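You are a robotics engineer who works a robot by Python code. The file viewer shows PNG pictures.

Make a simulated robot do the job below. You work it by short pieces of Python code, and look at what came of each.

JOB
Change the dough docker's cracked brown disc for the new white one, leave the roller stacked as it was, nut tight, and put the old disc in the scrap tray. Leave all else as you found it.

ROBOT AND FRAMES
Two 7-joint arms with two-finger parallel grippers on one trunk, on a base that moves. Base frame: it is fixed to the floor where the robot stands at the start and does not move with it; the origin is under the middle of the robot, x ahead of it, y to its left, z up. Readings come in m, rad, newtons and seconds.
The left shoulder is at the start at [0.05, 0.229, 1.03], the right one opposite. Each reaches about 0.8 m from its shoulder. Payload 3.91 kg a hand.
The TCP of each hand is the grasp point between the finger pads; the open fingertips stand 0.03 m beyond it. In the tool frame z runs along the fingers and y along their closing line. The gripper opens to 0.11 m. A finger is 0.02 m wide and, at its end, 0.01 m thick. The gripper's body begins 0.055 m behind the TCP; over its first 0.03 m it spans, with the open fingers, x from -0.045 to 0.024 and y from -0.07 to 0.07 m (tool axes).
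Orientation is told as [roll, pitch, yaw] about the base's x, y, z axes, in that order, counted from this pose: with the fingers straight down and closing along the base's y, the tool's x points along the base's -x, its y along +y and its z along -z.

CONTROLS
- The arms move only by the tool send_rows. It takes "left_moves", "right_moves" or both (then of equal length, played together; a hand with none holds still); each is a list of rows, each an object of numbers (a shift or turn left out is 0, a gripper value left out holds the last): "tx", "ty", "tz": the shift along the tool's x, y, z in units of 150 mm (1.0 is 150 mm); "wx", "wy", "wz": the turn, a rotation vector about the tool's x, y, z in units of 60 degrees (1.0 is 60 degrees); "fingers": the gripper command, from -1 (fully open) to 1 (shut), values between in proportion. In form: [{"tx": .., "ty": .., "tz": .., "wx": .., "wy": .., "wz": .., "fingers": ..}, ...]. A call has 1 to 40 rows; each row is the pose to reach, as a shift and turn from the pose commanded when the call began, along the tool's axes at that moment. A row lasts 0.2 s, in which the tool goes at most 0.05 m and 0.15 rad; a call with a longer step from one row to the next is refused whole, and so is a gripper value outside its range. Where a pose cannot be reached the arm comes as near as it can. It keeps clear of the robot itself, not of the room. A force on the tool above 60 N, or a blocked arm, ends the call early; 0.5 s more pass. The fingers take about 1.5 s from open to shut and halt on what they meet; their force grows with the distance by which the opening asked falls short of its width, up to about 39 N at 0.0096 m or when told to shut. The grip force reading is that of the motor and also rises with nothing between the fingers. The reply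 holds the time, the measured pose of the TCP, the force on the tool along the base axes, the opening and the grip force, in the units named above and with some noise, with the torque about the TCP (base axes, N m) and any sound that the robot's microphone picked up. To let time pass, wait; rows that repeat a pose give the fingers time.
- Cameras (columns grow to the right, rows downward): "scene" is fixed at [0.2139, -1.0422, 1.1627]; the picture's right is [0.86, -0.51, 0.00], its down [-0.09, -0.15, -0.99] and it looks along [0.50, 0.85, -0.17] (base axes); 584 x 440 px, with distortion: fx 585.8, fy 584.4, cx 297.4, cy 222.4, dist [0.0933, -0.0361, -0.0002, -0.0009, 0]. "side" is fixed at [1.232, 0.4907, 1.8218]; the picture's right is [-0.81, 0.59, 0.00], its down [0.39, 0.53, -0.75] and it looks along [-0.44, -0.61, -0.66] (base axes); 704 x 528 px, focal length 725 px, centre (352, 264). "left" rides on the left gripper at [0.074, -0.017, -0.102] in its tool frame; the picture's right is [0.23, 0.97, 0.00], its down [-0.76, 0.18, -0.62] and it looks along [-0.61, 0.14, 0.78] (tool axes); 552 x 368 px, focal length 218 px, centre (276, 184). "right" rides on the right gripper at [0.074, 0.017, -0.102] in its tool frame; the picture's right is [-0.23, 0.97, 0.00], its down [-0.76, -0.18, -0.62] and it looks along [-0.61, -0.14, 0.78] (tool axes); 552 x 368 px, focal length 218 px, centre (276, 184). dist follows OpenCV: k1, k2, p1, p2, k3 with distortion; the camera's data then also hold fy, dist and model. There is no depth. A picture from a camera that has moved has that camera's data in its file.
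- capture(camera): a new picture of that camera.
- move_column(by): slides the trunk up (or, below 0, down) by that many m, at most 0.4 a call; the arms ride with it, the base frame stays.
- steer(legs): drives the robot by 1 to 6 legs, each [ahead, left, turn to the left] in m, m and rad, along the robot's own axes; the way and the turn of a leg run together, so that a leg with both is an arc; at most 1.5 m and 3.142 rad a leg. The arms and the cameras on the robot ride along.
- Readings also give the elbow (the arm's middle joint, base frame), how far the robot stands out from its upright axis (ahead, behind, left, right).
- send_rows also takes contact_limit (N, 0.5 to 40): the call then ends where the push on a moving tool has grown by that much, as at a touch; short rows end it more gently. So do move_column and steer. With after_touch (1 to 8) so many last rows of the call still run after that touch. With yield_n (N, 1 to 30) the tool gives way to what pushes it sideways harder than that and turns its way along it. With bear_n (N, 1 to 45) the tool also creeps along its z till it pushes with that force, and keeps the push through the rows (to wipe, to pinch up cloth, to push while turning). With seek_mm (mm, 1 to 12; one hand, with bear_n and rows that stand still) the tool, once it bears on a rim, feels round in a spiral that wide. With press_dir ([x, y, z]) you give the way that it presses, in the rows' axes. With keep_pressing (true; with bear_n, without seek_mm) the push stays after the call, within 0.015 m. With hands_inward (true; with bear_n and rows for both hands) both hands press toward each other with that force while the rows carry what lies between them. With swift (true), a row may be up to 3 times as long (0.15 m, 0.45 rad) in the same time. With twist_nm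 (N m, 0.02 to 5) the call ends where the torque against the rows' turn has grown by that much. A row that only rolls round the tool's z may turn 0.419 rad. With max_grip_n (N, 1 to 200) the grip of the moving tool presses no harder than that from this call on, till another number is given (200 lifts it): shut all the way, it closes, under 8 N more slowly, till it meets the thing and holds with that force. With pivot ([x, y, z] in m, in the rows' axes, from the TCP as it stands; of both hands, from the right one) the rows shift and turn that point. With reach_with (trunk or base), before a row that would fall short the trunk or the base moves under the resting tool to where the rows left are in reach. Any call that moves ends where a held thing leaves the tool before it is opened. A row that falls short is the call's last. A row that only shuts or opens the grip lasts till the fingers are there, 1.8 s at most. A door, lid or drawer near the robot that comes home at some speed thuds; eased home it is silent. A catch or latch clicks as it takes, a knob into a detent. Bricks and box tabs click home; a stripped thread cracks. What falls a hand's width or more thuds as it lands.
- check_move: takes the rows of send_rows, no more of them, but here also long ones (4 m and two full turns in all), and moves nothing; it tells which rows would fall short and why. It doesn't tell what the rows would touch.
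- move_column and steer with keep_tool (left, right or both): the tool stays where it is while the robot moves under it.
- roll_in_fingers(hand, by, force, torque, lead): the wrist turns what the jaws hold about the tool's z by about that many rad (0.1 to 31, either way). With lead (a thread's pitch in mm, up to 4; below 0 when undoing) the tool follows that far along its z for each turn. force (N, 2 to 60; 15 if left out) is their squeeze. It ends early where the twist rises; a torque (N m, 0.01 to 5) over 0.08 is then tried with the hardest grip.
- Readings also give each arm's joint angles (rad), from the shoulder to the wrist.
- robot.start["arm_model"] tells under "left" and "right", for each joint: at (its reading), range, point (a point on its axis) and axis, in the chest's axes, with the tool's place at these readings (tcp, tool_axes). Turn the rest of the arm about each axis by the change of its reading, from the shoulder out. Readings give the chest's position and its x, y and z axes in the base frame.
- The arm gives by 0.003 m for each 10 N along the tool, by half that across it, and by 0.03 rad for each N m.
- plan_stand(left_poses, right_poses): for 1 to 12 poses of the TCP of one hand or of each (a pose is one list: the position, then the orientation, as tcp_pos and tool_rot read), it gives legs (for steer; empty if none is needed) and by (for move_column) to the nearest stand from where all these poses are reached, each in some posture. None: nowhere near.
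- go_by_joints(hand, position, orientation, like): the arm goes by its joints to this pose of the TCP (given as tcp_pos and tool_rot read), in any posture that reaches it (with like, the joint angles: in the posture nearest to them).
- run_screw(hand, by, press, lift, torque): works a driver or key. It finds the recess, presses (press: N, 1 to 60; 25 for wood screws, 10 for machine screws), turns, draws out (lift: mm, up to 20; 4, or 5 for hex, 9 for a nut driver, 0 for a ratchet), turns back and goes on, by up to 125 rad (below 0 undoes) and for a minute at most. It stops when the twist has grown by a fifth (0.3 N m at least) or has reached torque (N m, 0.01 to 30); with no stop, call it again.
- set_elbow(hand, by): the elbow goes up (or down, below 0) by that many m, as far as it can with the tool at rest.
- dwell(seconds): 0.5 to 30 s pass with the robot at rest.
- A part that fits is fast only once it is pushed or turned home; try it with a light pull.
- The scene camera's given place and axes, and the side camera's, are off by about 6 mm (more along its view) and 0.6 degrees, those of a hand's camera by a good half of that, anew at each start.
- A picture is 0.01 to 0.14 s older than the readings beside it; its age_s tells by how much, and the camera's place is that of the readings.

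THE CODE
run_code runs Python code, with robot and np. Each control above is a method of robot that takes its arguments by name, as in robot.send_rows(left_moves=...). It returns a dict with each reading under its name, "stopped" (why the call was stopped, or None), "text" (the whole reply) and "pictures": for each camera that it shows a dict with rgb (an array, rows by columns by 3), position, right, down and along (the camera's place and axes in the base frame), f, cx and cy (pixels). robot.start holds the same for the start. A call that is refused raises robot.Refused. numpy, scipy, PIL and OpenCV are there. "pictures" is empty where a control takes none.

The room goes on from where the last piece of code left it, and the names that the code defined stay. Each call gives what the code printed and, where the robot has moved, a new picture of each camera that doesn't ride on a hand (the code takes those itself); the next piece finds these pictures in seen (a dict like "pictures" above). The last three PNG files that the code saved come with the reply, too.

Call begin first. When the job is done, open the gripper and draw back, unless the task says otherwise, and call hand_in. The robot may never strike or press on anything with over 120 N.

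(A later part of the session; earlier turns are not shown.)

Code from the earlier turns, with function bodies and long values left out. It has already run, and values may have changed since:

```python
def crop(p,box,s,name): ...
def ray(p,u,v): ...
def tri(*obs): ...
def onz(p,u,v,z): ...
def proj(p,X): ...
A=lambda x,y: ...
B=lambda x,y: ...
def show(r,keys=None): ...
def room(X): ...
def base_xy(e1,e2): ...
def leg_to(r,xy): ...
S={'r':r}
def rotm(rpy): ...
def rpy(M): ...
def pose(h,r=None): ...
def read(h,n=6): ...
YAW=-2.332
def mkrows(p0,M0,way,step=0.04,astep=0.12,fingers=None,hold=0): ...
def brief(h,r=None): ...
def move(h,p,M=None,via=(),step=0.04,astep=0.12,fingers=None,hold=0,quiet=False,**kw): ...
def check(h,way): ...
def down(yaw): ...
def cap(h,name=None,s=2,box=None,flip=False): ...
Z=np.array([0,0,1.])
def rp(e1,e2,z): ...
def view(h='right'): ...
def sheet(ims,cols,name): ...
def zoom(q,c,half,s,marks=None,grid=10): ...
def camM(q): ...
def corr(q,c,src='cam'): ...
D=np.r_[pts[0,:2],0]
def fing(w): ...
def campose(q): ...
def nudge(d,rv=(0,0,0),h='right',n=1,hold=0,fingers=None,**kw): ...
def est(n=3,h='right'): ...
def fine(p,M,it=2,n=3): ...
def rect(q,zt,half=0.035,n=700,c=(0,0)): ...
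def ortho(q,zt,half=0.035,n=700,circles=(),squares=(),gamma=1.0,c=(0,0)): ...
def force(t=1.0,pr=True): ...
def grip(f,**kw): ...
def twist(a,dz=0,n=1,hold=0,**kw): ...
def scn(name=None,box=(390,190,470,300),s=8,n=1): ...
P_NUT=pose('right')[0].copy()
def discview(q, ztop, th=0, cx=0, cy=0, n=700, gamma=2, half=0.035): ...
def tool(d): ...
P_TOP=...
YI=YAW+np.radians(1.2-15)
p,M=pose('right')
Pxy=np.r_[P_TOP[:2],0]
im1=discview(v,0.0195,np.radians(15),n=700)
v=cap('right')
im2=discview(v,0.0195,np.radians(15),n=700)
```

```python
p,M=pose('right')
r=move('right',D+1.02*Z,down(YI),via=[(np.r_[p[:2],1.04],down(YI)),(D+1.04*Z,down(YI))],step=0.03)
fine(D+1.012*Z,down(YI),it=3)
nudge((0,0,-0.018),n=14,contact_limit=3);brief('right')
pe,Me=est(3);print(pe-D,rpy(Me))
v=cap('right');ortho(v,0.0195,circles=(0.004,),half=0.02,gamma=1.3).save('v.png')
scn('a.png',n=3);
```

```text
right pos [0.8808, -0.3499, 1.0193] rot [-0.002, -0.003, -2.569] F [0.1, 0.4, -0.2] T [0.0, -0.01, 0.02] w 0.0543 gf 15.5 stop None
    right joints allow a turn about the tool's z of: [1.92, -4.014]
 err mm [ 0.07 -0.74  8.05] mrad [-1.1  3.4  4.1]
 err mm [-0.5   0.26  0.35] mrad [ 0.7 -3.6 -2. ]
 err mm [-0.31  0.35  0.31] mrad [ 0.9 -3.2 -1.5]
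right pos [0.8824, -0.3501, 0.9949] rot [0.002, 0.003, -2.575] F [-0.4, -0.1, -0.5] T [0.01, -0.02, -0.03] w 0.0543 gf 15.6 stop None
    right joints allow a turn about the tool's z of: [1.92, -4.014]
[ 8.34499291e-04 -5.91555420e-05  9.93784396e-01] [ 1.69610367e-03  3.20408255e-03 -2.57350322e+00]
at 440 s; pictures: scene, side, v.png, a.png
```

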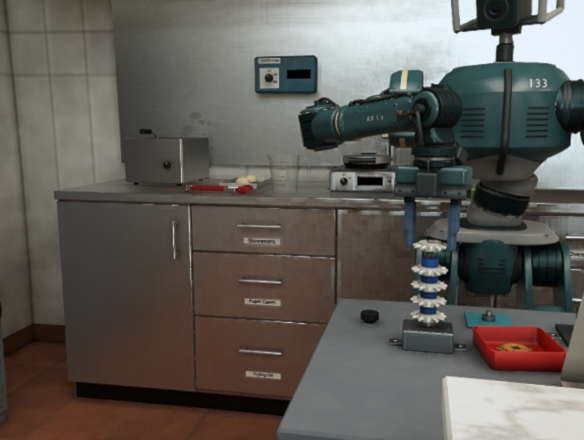

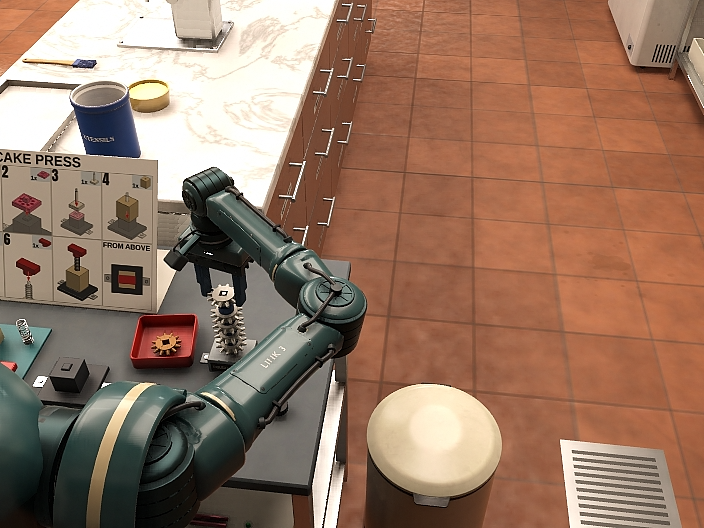

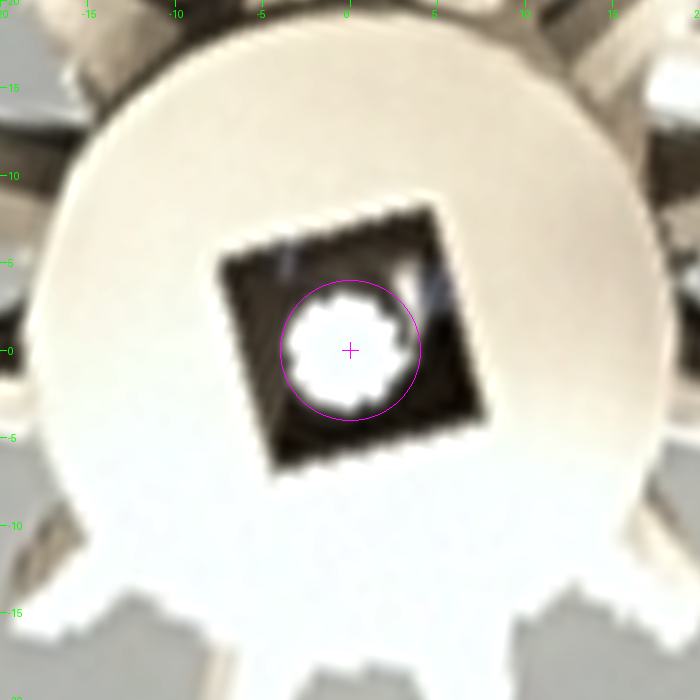

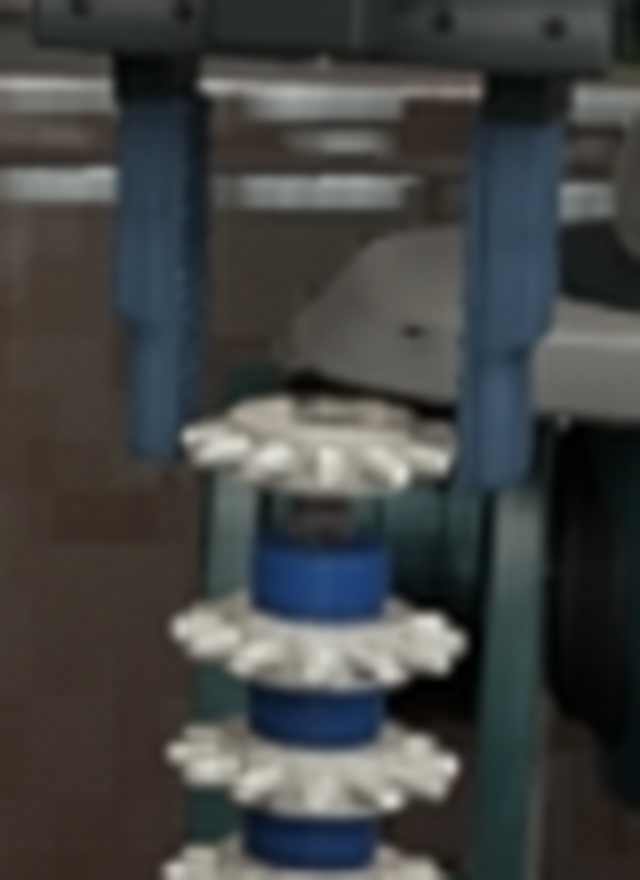

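```python
nudge(tool((-0.0005,-0.0003,0)))
nudge((0,0,-0.019),n=18,contact_limit=4);brief('right')
force()
scn('a.png',n=3);
```

```text
right pos [0.881, -0.3507, 0.9796] rot [0.002, 0.003, -2.575] F [-0.5, 0.6, 0.4] T [-0.02, 0.0, -0.02] w 0.0543 gf 15.4 stop stopped in row 16 (right hand): the force on the tool changed by as much as was asked; the commanded pose now lies on the row's line, as far along as the tool got
    right joints allow a turn about the tool's z of: [1.92, -4.014] | stopped in row 16 (right hand): the force on the tool changed by as much as was asked; the commanded pose now lies on the row's line, as far along as the tool got
  pos [-1.000e-01  1.000e-01  9.796e+02] rot [0.002, 0.003, -2.575] F base [0.1 0.4 0.9] F tool [ 0.3 -0.3 -0.9] T tool [ 0.02   0.025 -0.03 ] w 0.0543 gf 16.0
at 445 s; pictures: scene, side, a.png
```

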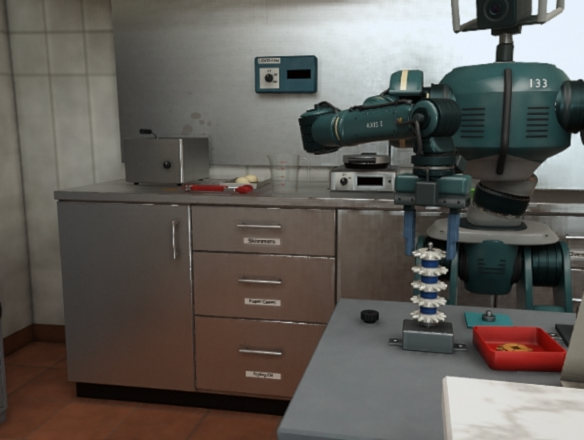

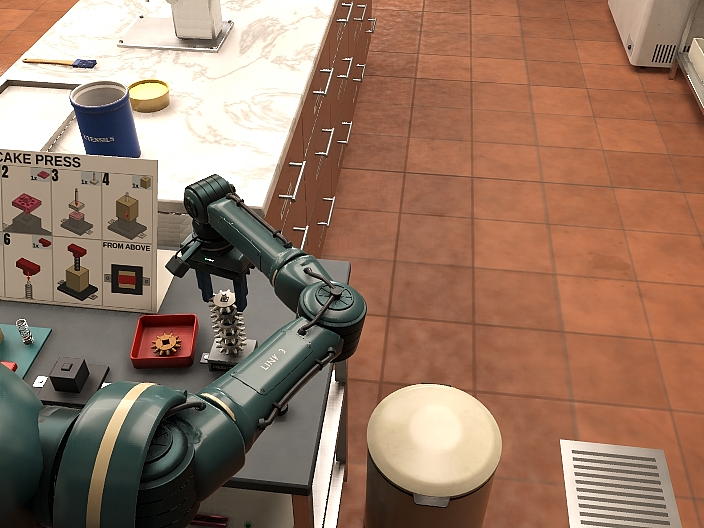

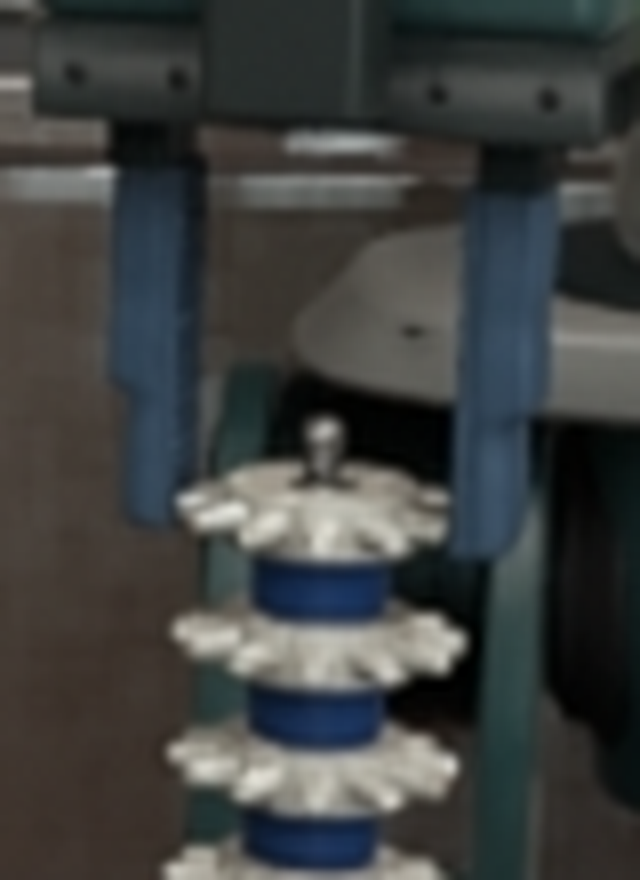

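```python
grip(fing(0.07))
nudge((0,0,0.035),n=8,contact_limit=4);brief('right')
p,M=pose('right')
Pxy=np.r_[P_NUT[:2],0]
r=move('right',Pxy+0.875*Z,down(YAW),via=[(D+1.035*Z,M),(Pxy+1.035*Z,down(YAW))],step=0.03)
grip(fing(0.05))
fine(Pxy+0.856*Z,down(YAW),it=2)
v=cap('right','right.png');ortho(v,0.856-0.816,circles=(0.0165,0.0045),half=0.025,n=800).save('v.png')
```

```text
right pos [0.8812, -0.3504, 0.9796] rot [0.003, -0.006, -2.571] F [0.7, 0.3, 0.2] T [-0.02, -0.04, -0.01] w 0.0704 gf 0.0 stop None
    right joints allow a turn about the tool's z of: [1.92, -4.014]
right pos [0.8818, -0.3511, 1.0158] rot [0.004, -0.006, -2.573] F [-0.1, -0.2, -0.5] T [0.01, -0.01, -0.02] w 0.0704 gf 0.1 stop None
    right joints allow a turn about the tool's z of: [1.92, -4.014]
right pos [0.873, -0.2069, 0.8747] rot [0.0, 0.003, -2.328] F [0.0, 0.1, -0.6] T [-0.01, -0.04, 0.03] w 0.0704 gf 0.0 stop None
    right joints allow a turn about the tool's z of: [2.094, -3.84]
right pos [0.8719, -0.2083, 0.8757] rot [0.0, 0.003, -2.328] F [0.3, 0.1, 0.2] T [0.04, 0.01, -0.04] w 0.0503 gf 0.1 stop None
    right joints allow a turn about the tool's z of: [2.094, -3.84]
 err mm [-1.66  0.36 19.18] mrad [ 2.2 -1.7  4.1]
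 err mm [1.1  0.76 0.07] mrad [ 4.  -1.6 -4.8]
at 455 s; pictures: scene, side, right.png, v.png
```

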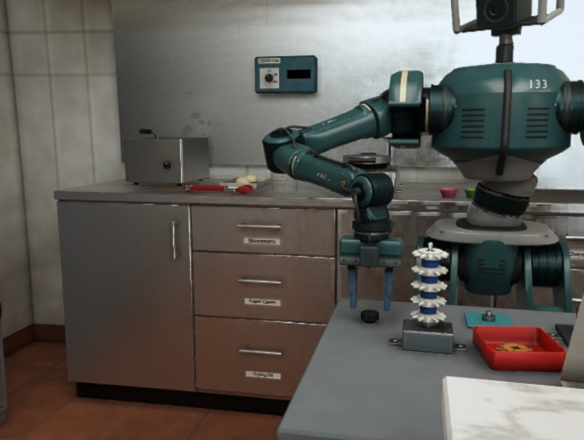

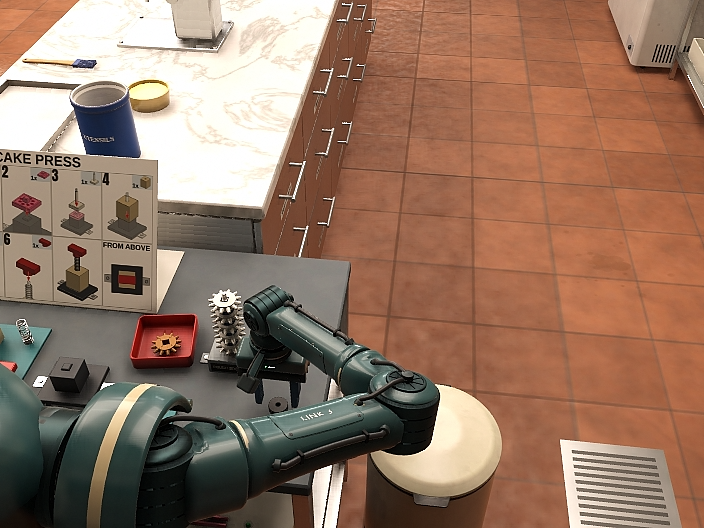

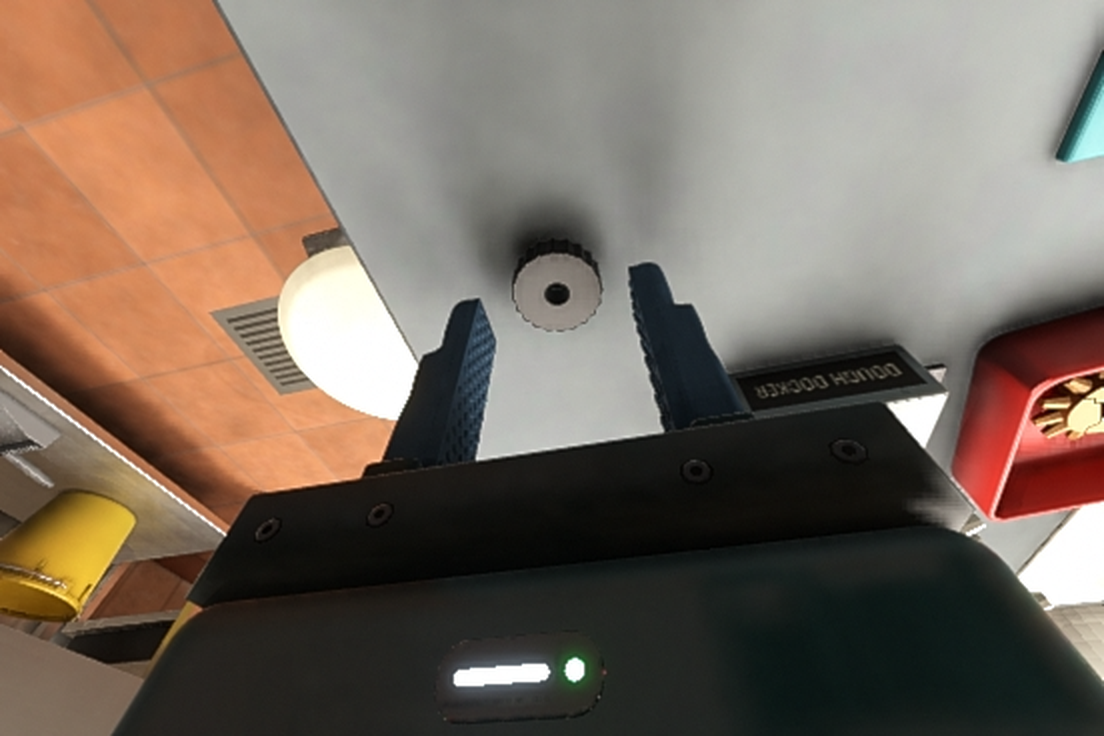

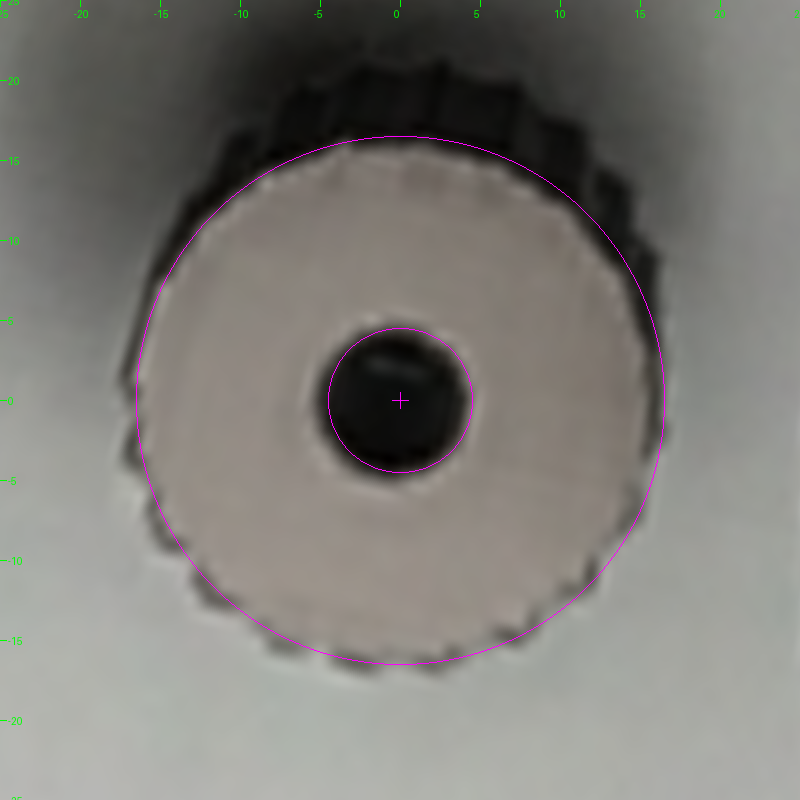

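```python
nudge(tool((-0.0002,-0.0005,0))+np.array([0,0,-0.022]),n=10,contact_limit=3);brief('right')
grip(1,max_grip_n=18)
force()
pe,Me=est(3);print(pe,rpy(Me));ZG=pe[2]
nudge((0,0,0.03),n=8,contact_limit=6);brief('right')
v=cap('right');im1=ortho(v,ZG-0.816,circles=(0.0165,0.0045),half=0.022,n=700)
p,M=pose('right')
r=move('right',D+1.025*Z,down(YAW),via=[(np.r_[p[:2],1.045],down(YAW)),(D+1.045*Z,down(YAW))],step=0.03)
fine(D+1.014*Z,down(YAW),it=3)
pe,Me=est(5);print(pe-D,rpy(Me))
v=cap('right');im2=ortho(v,1.014-0.9605,circles=(0.0185,),half=0.035,n=700,gamma=2)
sheet([im1,im2],2,'v.png')
scn('a.png',n=3,box=(410,220,450,270),s=16);
```

```text
right pos [0.8731, -0.2088, 0.8332] rot [0.002, -0.005, -2.326] F [0.2, 0.3, -0.2] T [0.0, -0.02, -0.01] w 0.0503 gf 0.0 stop None
    right joints allow a turn about the tool's z of: [2.269, -3.84]
right pos [0.8732, -0.2088, 0.8332] rot [0.002, -0.005, -2.326] F [0.0, -0.4, -0.4] T [0.0, 0.0, 0.0] w 0.0331 gf 15.0 stop None
    right joints allow a turn about the tool's z of: [2.269, -3.84]
  pos [ -7.9 142.1 833.2] rot [0.002, -0.005, -2.326] F base [ 0.3 -0.4 -0.3] F tool [-0.1  0.5  0.3] T tool [-0.014 -0.015  0.02 ] w 0.0331 gf 14.5
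[ 0.87278907 -0.20925709  0.83371938] [ 1.41790882e-03 -4.79259025e-03 -2.32614410e+00]
right pos [0.8726, -0.2087, 0.8644] rot [0.002, -0.005, -2.326] F [0.3, -0.1, 0.0] T [0.0, 0.03, -0.01] w 0.0331 gf 14.9 stop None
    right joints allow a turn about the tool's z of: [2.094, -3.84]
right pos [0.8795, -0.3517, 1.0244] rot [-0.007, 0.005, -2.337] F [-0.5, 0.7, 0.2] T [0.0, 0.03, -0.02] w 0.0331 gf 14.8 stop None
    right joints allow a turn about the tool's z of: [2.094, -3.84]
 err mm [-0.51 -1.04  9.87] mrad [ 9.1  2.8 -5.3]
 err mm [ 0.27  0.21 -0.81] mrad [-3.  -0.2  5.2]
 err mm [-0.44 -1.    0.84] mrad [-3.6 -0.7 -3.8]
[ 3.20927582e-04 -3.17706075e-04  1.01344344e+00] [ 9.65308671e-04  3.30801243e-03 -2.33625486e+00]
at 472 s; pictures: scene, side, v.png, a.png
```

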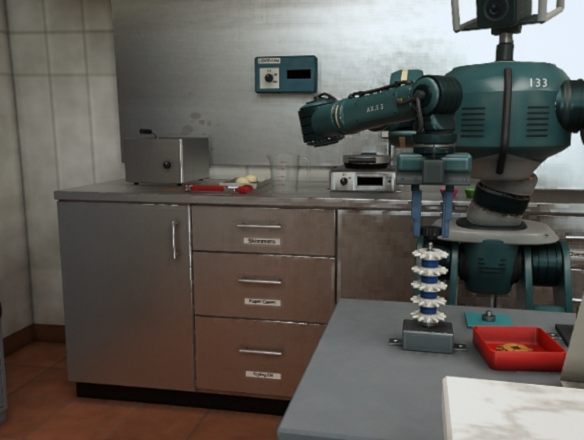

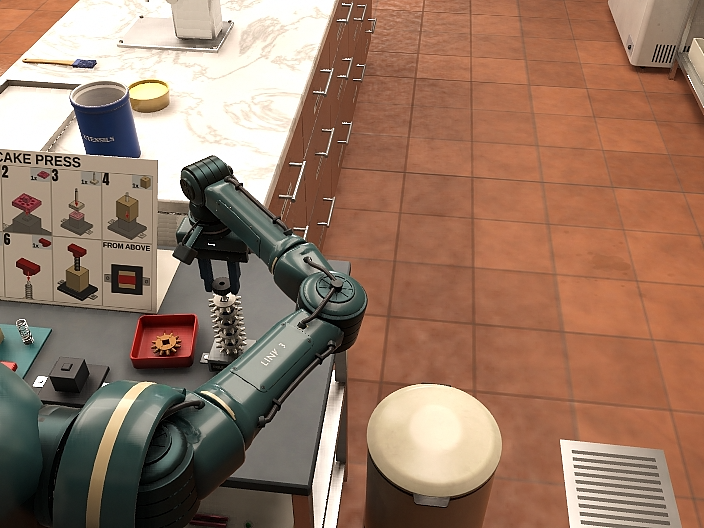

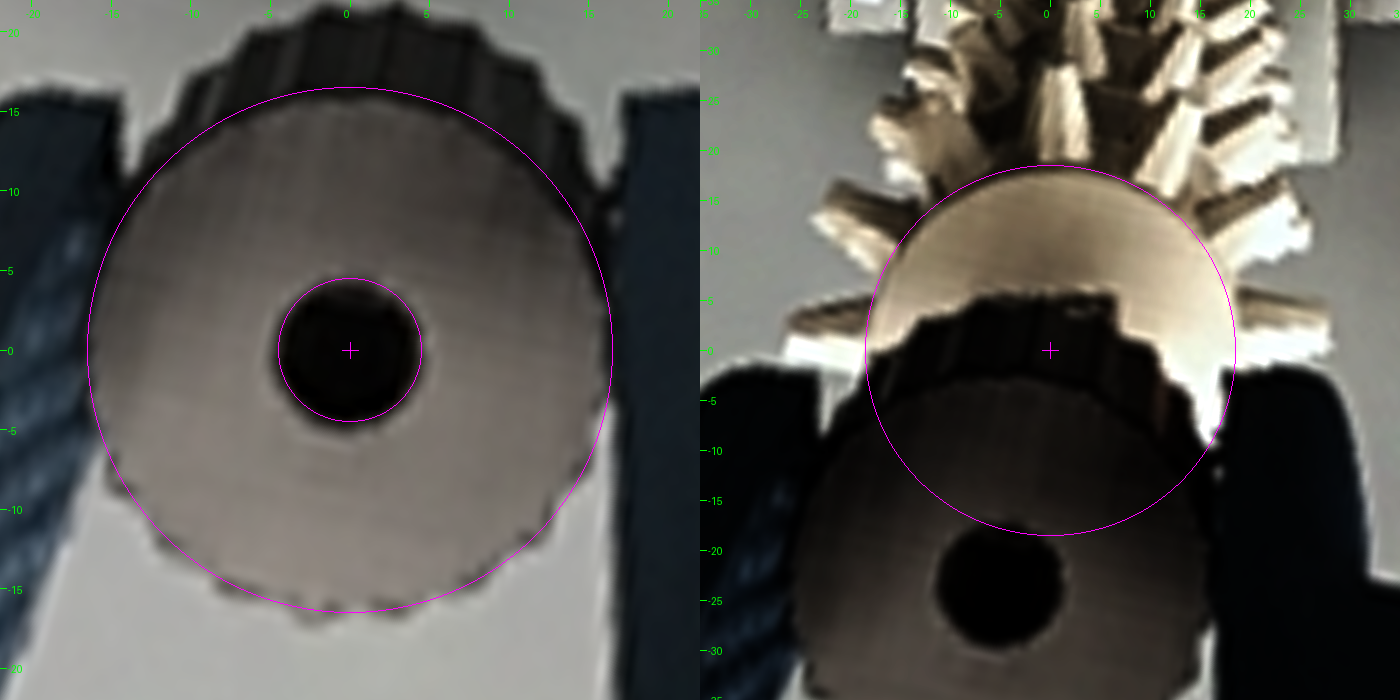

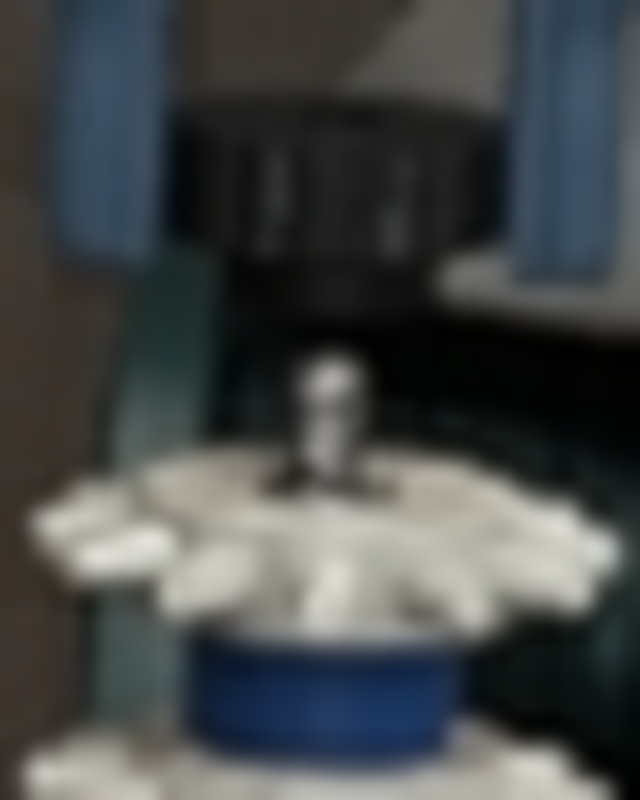

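```python
nudge(tool((0,0.0002,0))+np.array([0,0,-0.018]),n=20,contact_limit=3);brief('right')
force()
v=cap('right');ortho(v,ZG-0.816,circles=(0.0165,0.0045),half=0.022,n=700).save('v.png')
scn('a.png',n=3);
```

```text
right pos [0.8813, -0.3512, 1.0065] rot [-0.001, 0.006, -2.338] F [-1.3, 0.3, -0.1] T [-0.02, 0.03, 0.03] w 0.0328 gf 18.5 stop stopped in row 11 (right hand): the force on the tool changed by as much as was asked; the commanded pose now lies on the row's line, as far along as the tool got
    right joints allow a turn about the tool's z of: [2.094, -3.84] | stopped in row 11 (right hand): the force on the tool changed by as much as was asked; the commanded pose now lies on the row's line, as far along as the tool got
  pos [ 2.0000e-01 -3.0000e-01  1.0066e+03] rot [-0.001, 0.006, -2.336] F base [-0.7 -0.8 -0.4] F tool [-1.1  0.   0.4] T tool [ 0.008 -0.035  0.02 ] w 0.0328 gf 19.2
at 476 s; pictures: scene, side, v.png, a.png
```

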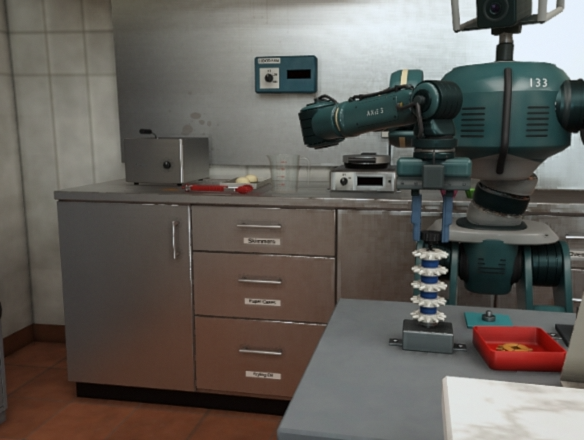

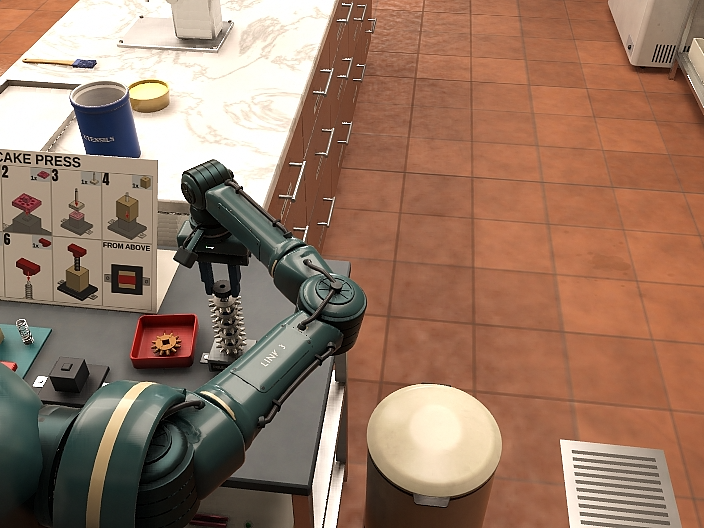

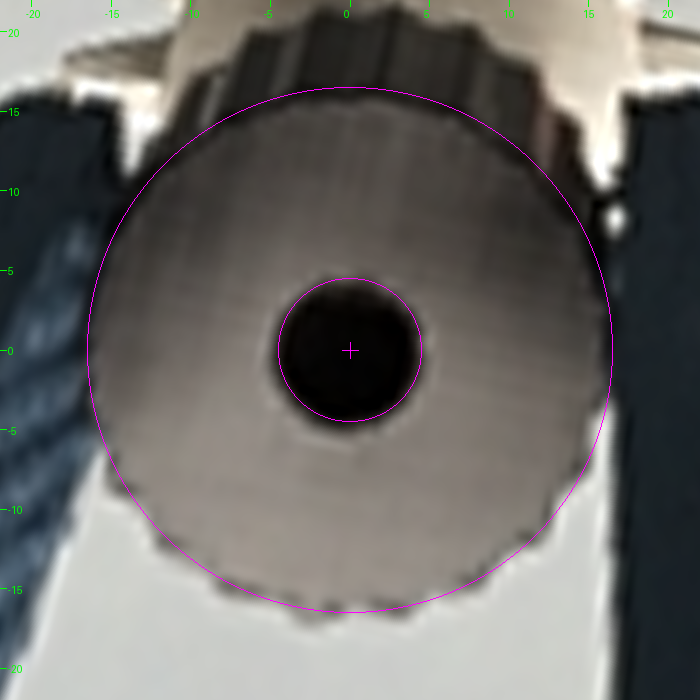

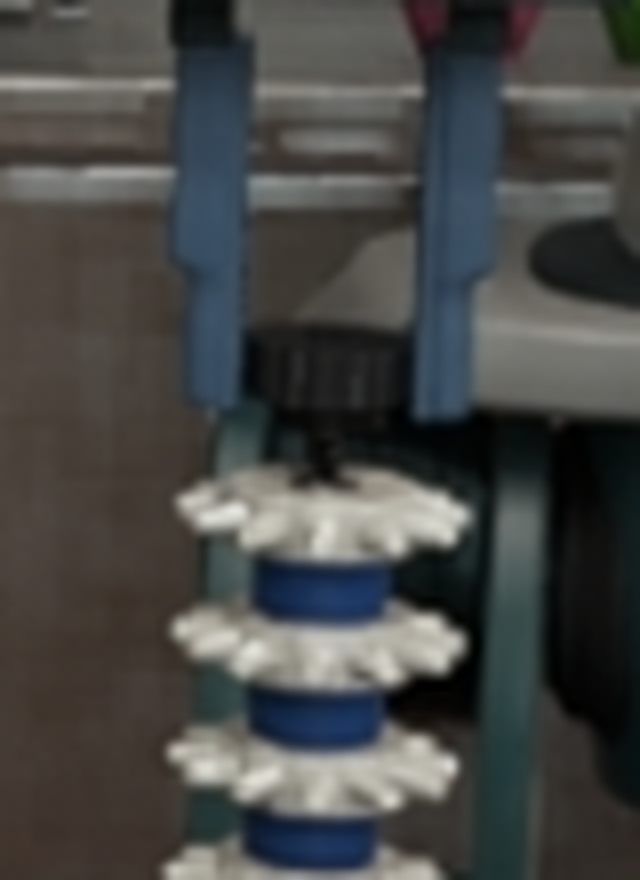

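```python
def fmean(n=3):
    Fs=[force(0.5,pr=False) for i in range(n)]
    return np.mean([f[0] for f in Fs],0),np.mean([f[1] for f in Fs],0)
for i in range(6):
    nudge((0,0,-0.0007));F,T=fmean(3);p,M=pose('right')
    print(i,np.round((p-D)*1000,1),np.round(F,1),np.round(T,3))
    if np.linalg.norm(F[:2])>1.0:
        nudge(tool(np.r_[np.clip(F[:2]*0.00015,-0.0005,0.0005),0]));F,T=fmean(2);p,M=pose('right')
        print('   ',np.round((p-D)*1000,1),np.round(F,1),np.round(T,3))
    if F[2]<-5: break
```

```text
0 [ 4.0000e-01 -1.0000e-01  1.0066e+03] [-2.6 -0.1 -2.1] [-0.014 -0.116  0.006]
    [ 1.0000e-01 -3.0000e-01  1.0064e+03] [-1.4  0.5 -2.8] [-0.002 -0.067  0.005]
1 [ 5.0000e-01 -8.0000e-01  1.0054e+03] [-1.2 -0.2 -0.8] [-0.018 -0.048  0.003]
    [ 5.0000e-01 -9.0000e-01  1.0054e+03] [0.3 0.7 0.1] [ 0.05   0.001 -0.025]
2 [ 6.0000e-01 -9.0000e-01  1.0041e+03] [0.3 0.6 0.7] [-0.011 -0.017 -0.007]
3 [ 6.0000e-01 -9.0000e-01  1.0041e+03] [-0.1 -0.  -0.2] [0.002 0.012 0.003]
4 [-1.4000e+00 -3.0000e-01  1.0029e+03] [ 0.2 -0.   0.1] [-0.01   0.014  0.007]
5 [-2.0000e-01 -8.0000e-01  1.0025e+03] [0.1 0.  0.6] [ 0.014  0.005 -0.017]
at 491 s; pictures: scene, side
```

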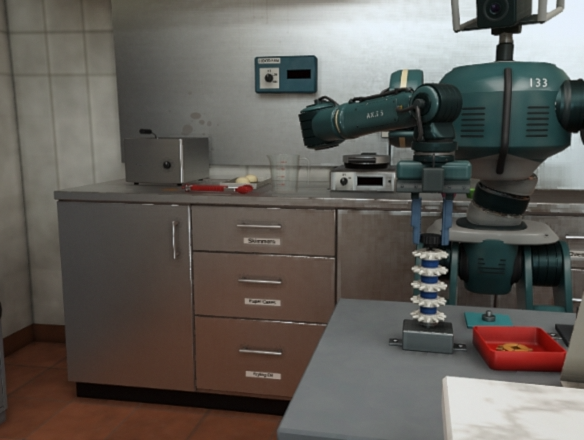

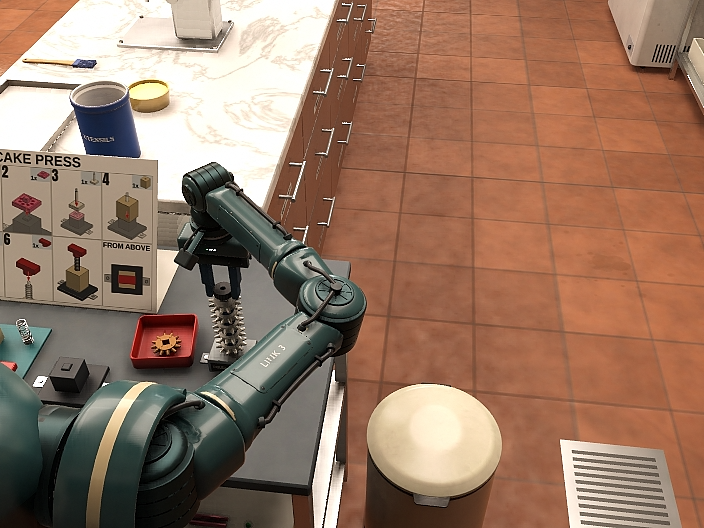

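```python
nudge((0,0,-0.007),n=12,contact_limit=3);brief('right')
F,T=fmean(3);print(np.round(F,1),np.round(T,3))
nudge((0,0,-0.0008));F,T=fmean(3);print(np.round(F,1),np.round(T,3));brief('right')
v=cap('right');ortho(v,ZG-0.816,circles=(0.0165,0.0045),half=0.022,n=700).save('v.png')
scn('a.png',n=3);
```

```text
right pos [0.8809, -0.3508, 0.9985] rot [0.002, 0.005, -2.335] F [-0.4, -0.1, 0.3] T [-0.04, 0.01, -0.04] w 0.0327 gf 18.9 stop stopped in row 8 (right hand): the force on the tool changed by as much as was asked; the commanded pose now lies on the row's line, as far along as the tool got
    right joints allow a turn about the tool's z of: [2.094, -3.84] | stopped in row 8 (right hand): the force on the tool changed by as much as was asked; the commanded pose now lies on the row's line, as far along as the tool got
[-3.3  0.8  0.2] [-0.044 -0.036 -0.   ]
[-2.6  0.1 -1.5] [-0.023 -0.024 -0.013]
right pos [0.8809, -0.3507, 0.9985] rot [0.002, 0.004, -2.335] F [-1.9, -2.1, 0.8] T [-0.03, 0.03, 0.01] w 0.0327 gf 19.0 stop None
at 496 s; pictures: scene, side, v.png, a.png
```

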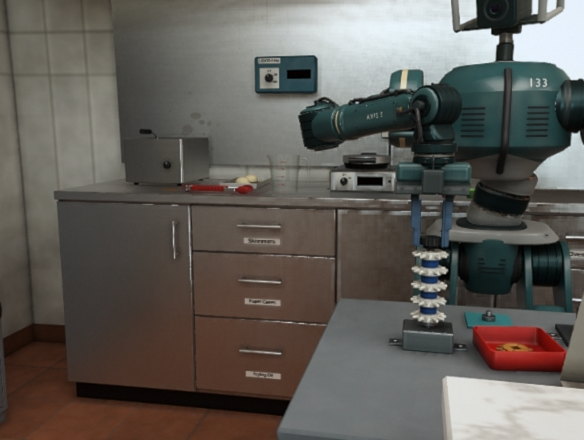

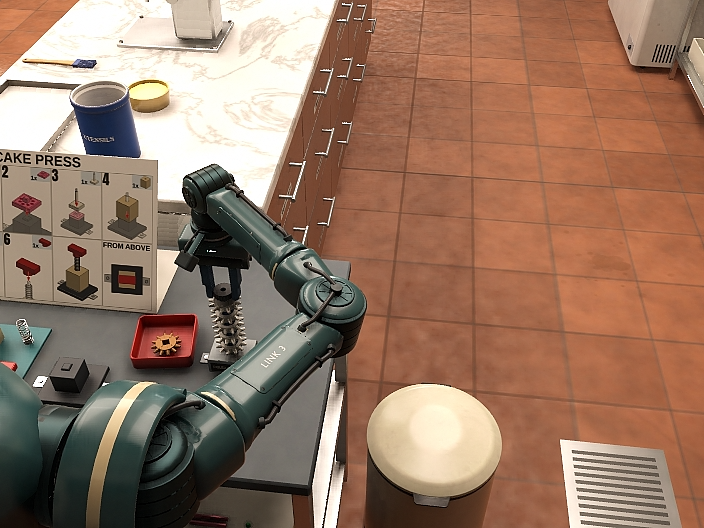

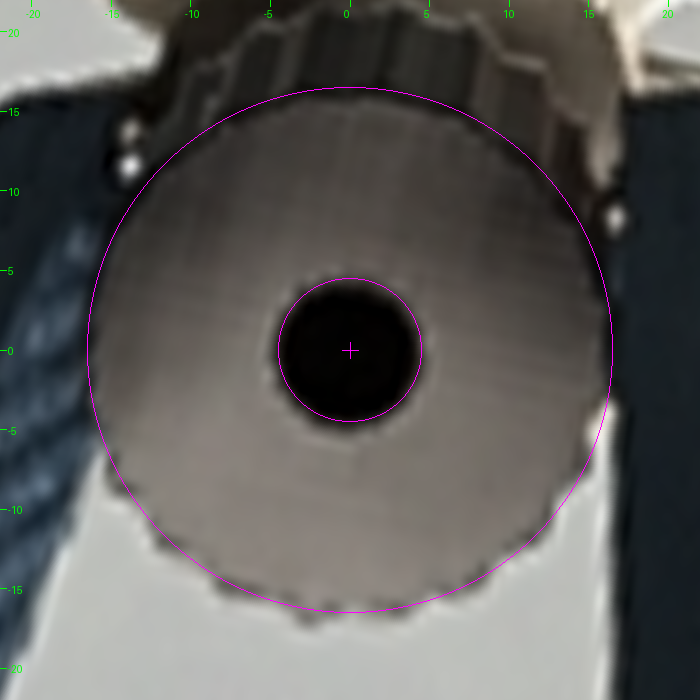

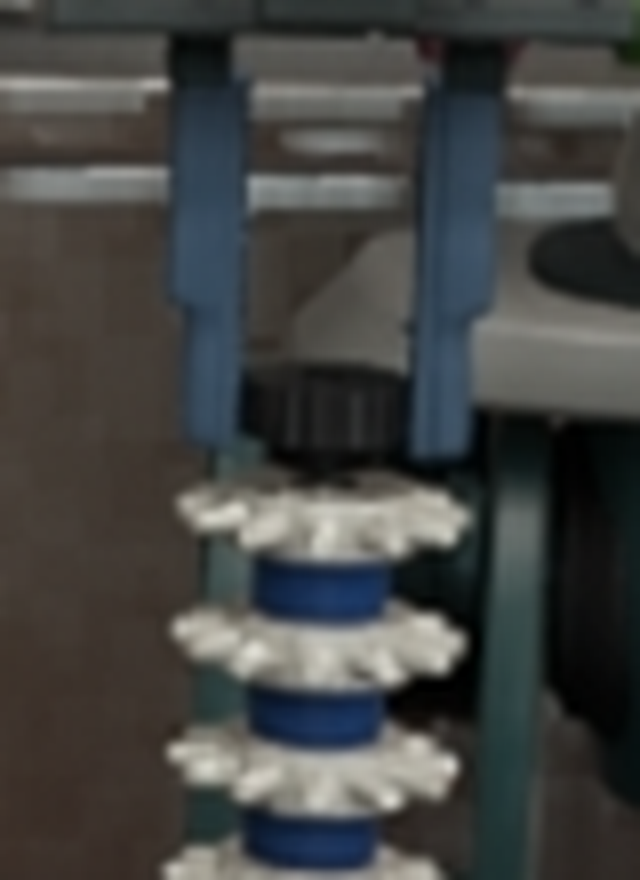

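```python
nudge(tool((-0.0004,0,0)));F,T=fmean(2);print(np.round(F,1),np.round(T,3))
def rep(tag):
    r=S['r'];p,M=pose('right');T=M.T@np.array(r['right_ft_torque']);F=M.T@np.array(r['right_contact_force'])
    snd=[l for l in r['text'].split('\n') if 'sound' in l or 'heard' in l]
    print(tag,r['right_tool_rot'],np.round((p-D)*1000,1),'Tz',round(T[2],2),'F',np.round(F,1),r['right_contact_force'],r['right_gripper_width'],r['stopped'],snd)
    return F,T
for i in range(4):
    twist(-0.5,n=3,hold=3);F,T=rep('back')
    if np.linalg.norm(F)>10: break
for i in range(8):
    twist(0.48,dz=0.00125*0.48/2/np.pi,n=3,hold=3);F,T=rep('fwd')
    if abs(T[2])>0.15 or np.linalg.norm(F)>10: break
```

```text
[-0.7 -0.2 -2.5] [-0.024 -0.039 -0.02 ]
back [0.003, 0.006, -1.834] [-3.000e-01 -9.000e-01  9.989e+02] Tz 0.19 F [0.4 1.1 0.4] [1.2, 0.1, -0.4] 0.0328 None []
back [0.001, 0.008, -1.334] [-3.000e-01 -8.000e-01  9.988e+02] Tz 0.29 F [0.7 0.4 0.3] [0.2, 0.8, -0.3] 0.0326 None []
back [0.003, 0.002, -0.832] [-4.000e-01 -8.000e-01  9.988e+02] Tz 0.31 F [0.3 1.  0.7] [0.6, 0.9, -0.7] 0.0319 None []
back [0.004, 0.001, -0.326] [-4.000e-01 -9.000e-01  9.987e+02] Tz -0.02 F [ 0.3 -0.5  0.1] [-0.5, -0.4, -0.1] 0.032 None []
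fwd [0.004, 0.001, -0.815] [-4.000e-01 -8.000e-01  9.986e+02] Tz -0.03 F [ 0.1  0.6 -0.6] [0.4, 0.5, 0.6] 0.032 None []
fwd [0.003, 0.001, -1.294] [-3.000e-01 -8.000e-01  9.985e+02] Tz -0.01 F [-0.4 -0.1 -0.8] [0.0, -0.4, 0.8] 0.032 None []
fwd [0.003, 0.001, -1.772] [-3.000e-01 -8.000e-01  9.984e+02] Tz 0.01 F [ 1.3 -0.4 -0.4] [-0.1, 1.3, 0.4] 0.032 None []
fwd [-0.001, 0.001, -2.256] [ 5.000e-01 -1.000e-01  9.992e+02] Tz 0.0 F [-1.   0.3  0.1] [-0.4, -1.0, -0.1] 0.032 None []
fwd [-0.001, 0.002, -2.733] [ 5.000e-01 -1.000e-01  9.991e+02] Tz -0.01 F [0.2 0.3 0.4] [0.3, -0.2, -0.4] 0.032 None []
fwd [-0.001, 0.004, 3.071] [ 5.00e-01 -1.00e-01  9.99e+02] Tz -0.01 F [ 2.8  0.4 -0.5] [2.8, -0.6, 0.5] 0.032 None []
fwd [-0.001, 0.0, 2.59] [ 5.000e-01 -1.000e-01  9.989e+02] Tz -0.03 F [-0.3 -0.1  1.1] [-0.2, 0.3, -1.1] 0.032 None []
fwd [0.0, -0.002, 2.112] [ 5.000e-01 -2.000e-01  9.988e+02] Tz -0.02 F [ 0.4 -0.  -0.6] [0.2, -0.3, 0.6] 0.032 None []
at 513 s; pictures: scene, side
```

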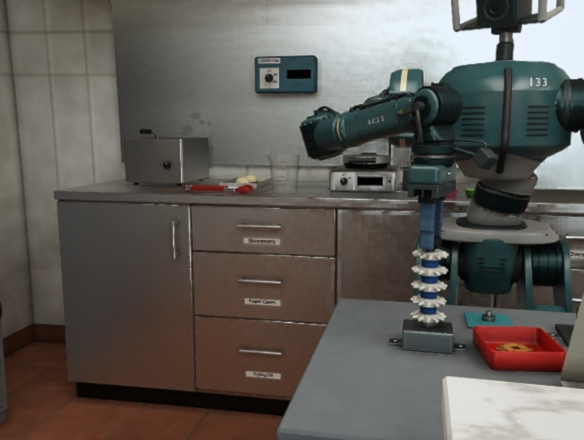

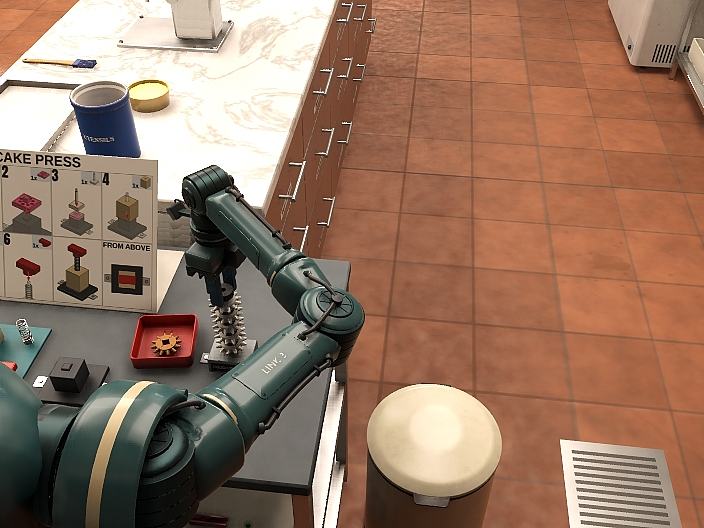

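```python
v=cap('right');ortho(v,ZG-0.816,circles=(0.0165,0.0045),half=0.022,n=700,gamma=0.7).save('v.png')
for dz in (0.0007,0.0007,-0.0014,-0.0007,-0.0007):
    nudge((0,0,dz));F,T=fmean(3);print(dz,np.round(F,1),np.round(T,3),np.round((pose('right')[0]-D)*1000,1))
    if F[2]<-3: break
scn('a.png',n=3);
```

```text
0.0007 [ 0.4 -0.6  2.7] [-0.033 -0.004  0.003] [ 5.000e-01 -2.000e-01  9.988e+02]
0.0007 [ 0.2 -0.6  2.8] [-0.022 -0.009 -0.017] [ 5.000e-01 -2.000e-01  9.988e+02]
-0.0014 [-0.4  0.1 -0.1] [-0.045 -0.003 -0.007] [ 5.000e-01 -2.000e-01  9.988e+02]
-0.0007 [ 0.   0.4 -2.3] [-0.05  -0.026 -0.03 ] [ 5.000e-01 -1.000e-01  9.988e+02]
-0.0007 [-0.4  0.4 -2.8] [-0.067 -0.005 -0.027] [ 5.000e-01 -1.000e-01  9.988e+02]
at 523 s; pictures: scene, side, v.png, a.png
```

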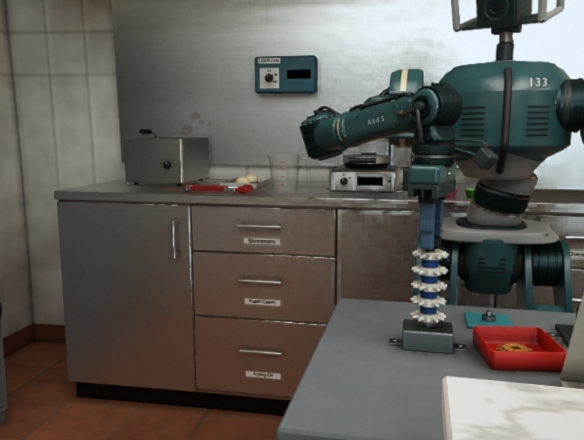

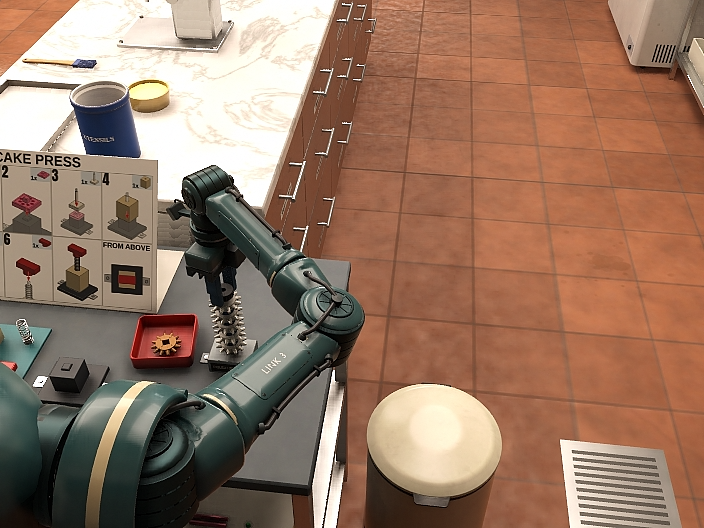

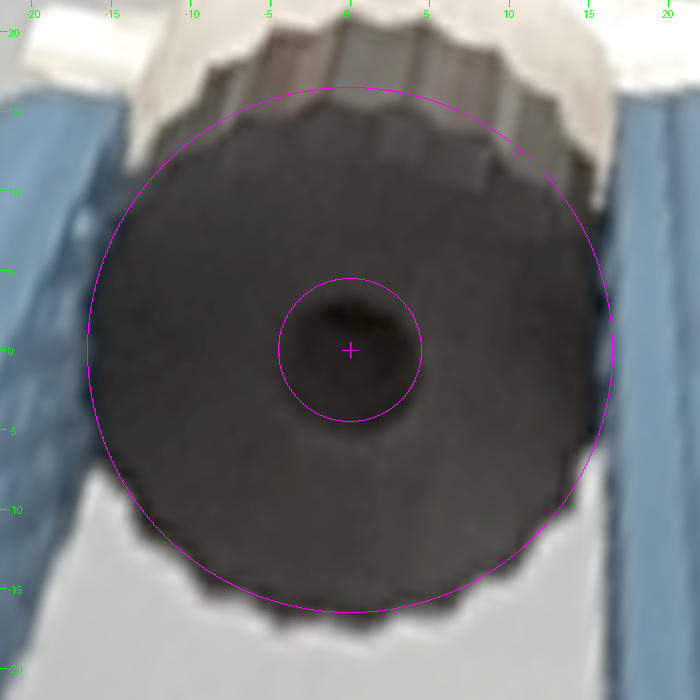

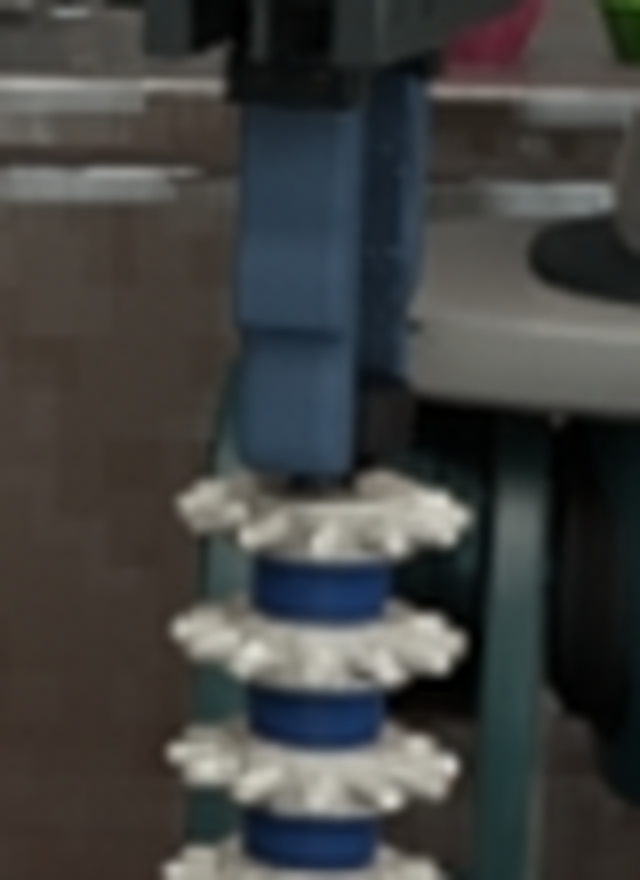

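```python
nudge((0,0,0.0010))
grip(fing(0.046))
twist(-2.3,n=8);rep('rewound')
pe,Me=est(3);print(pe-D,rpy(Me))
v=cap('right');ortho(v,ZG-0.816,circles=(0.0165,0.0045),half=0.022,n=700,gamma=0.7).save('w.png')
r=robot.roll_in_fingers(hand='right',by=4*np.pi,force=15,lead=1.25);S['r']=r;brief('right')
v=cap('right');ortho(v,ZG-0.816,circles=(0.0165,0.0045),half=0.022,n=700,gamma=0.7).save('v.png')
scn('a.png',n=3);
```

```text
right pos [0.8817, -0.351, 0.9987] rot [0.001, -0.002, 2.114] F [-1.0, 0.3, 0.2] T [0.02, -0.02, 0.01] w 0.0462 gf 0.1 stop None
    right joints allow a turn about the tool's z of: [0.349, -5.585]
rewound [0.0, 0.006, -1.87] [-3.000e-01 -8.000e-01  9.974e+02] Tz -0.02 F [0.2 0.  0.2] [0.1, 0.2, -0.2] 0.0462 None []
[-1.07771333e-03 -8.74820765e-04  9.96931785e-01] [-6.58303678e-04  4.06223716e-03 -1.87096451e+00]
right pos [0.8815, -0.3511, 0.9941] rot [0.002, 0.013, -1.879] F [0.5, -0.2, 0.4] T [0.0, 0.02, 0.0] w 0.051 gf 0.1 stop None
    fingers rolled: 12.566 | strokes: 6
at 575 s; pictures: scene, side, w.png, v.png, a.png
```

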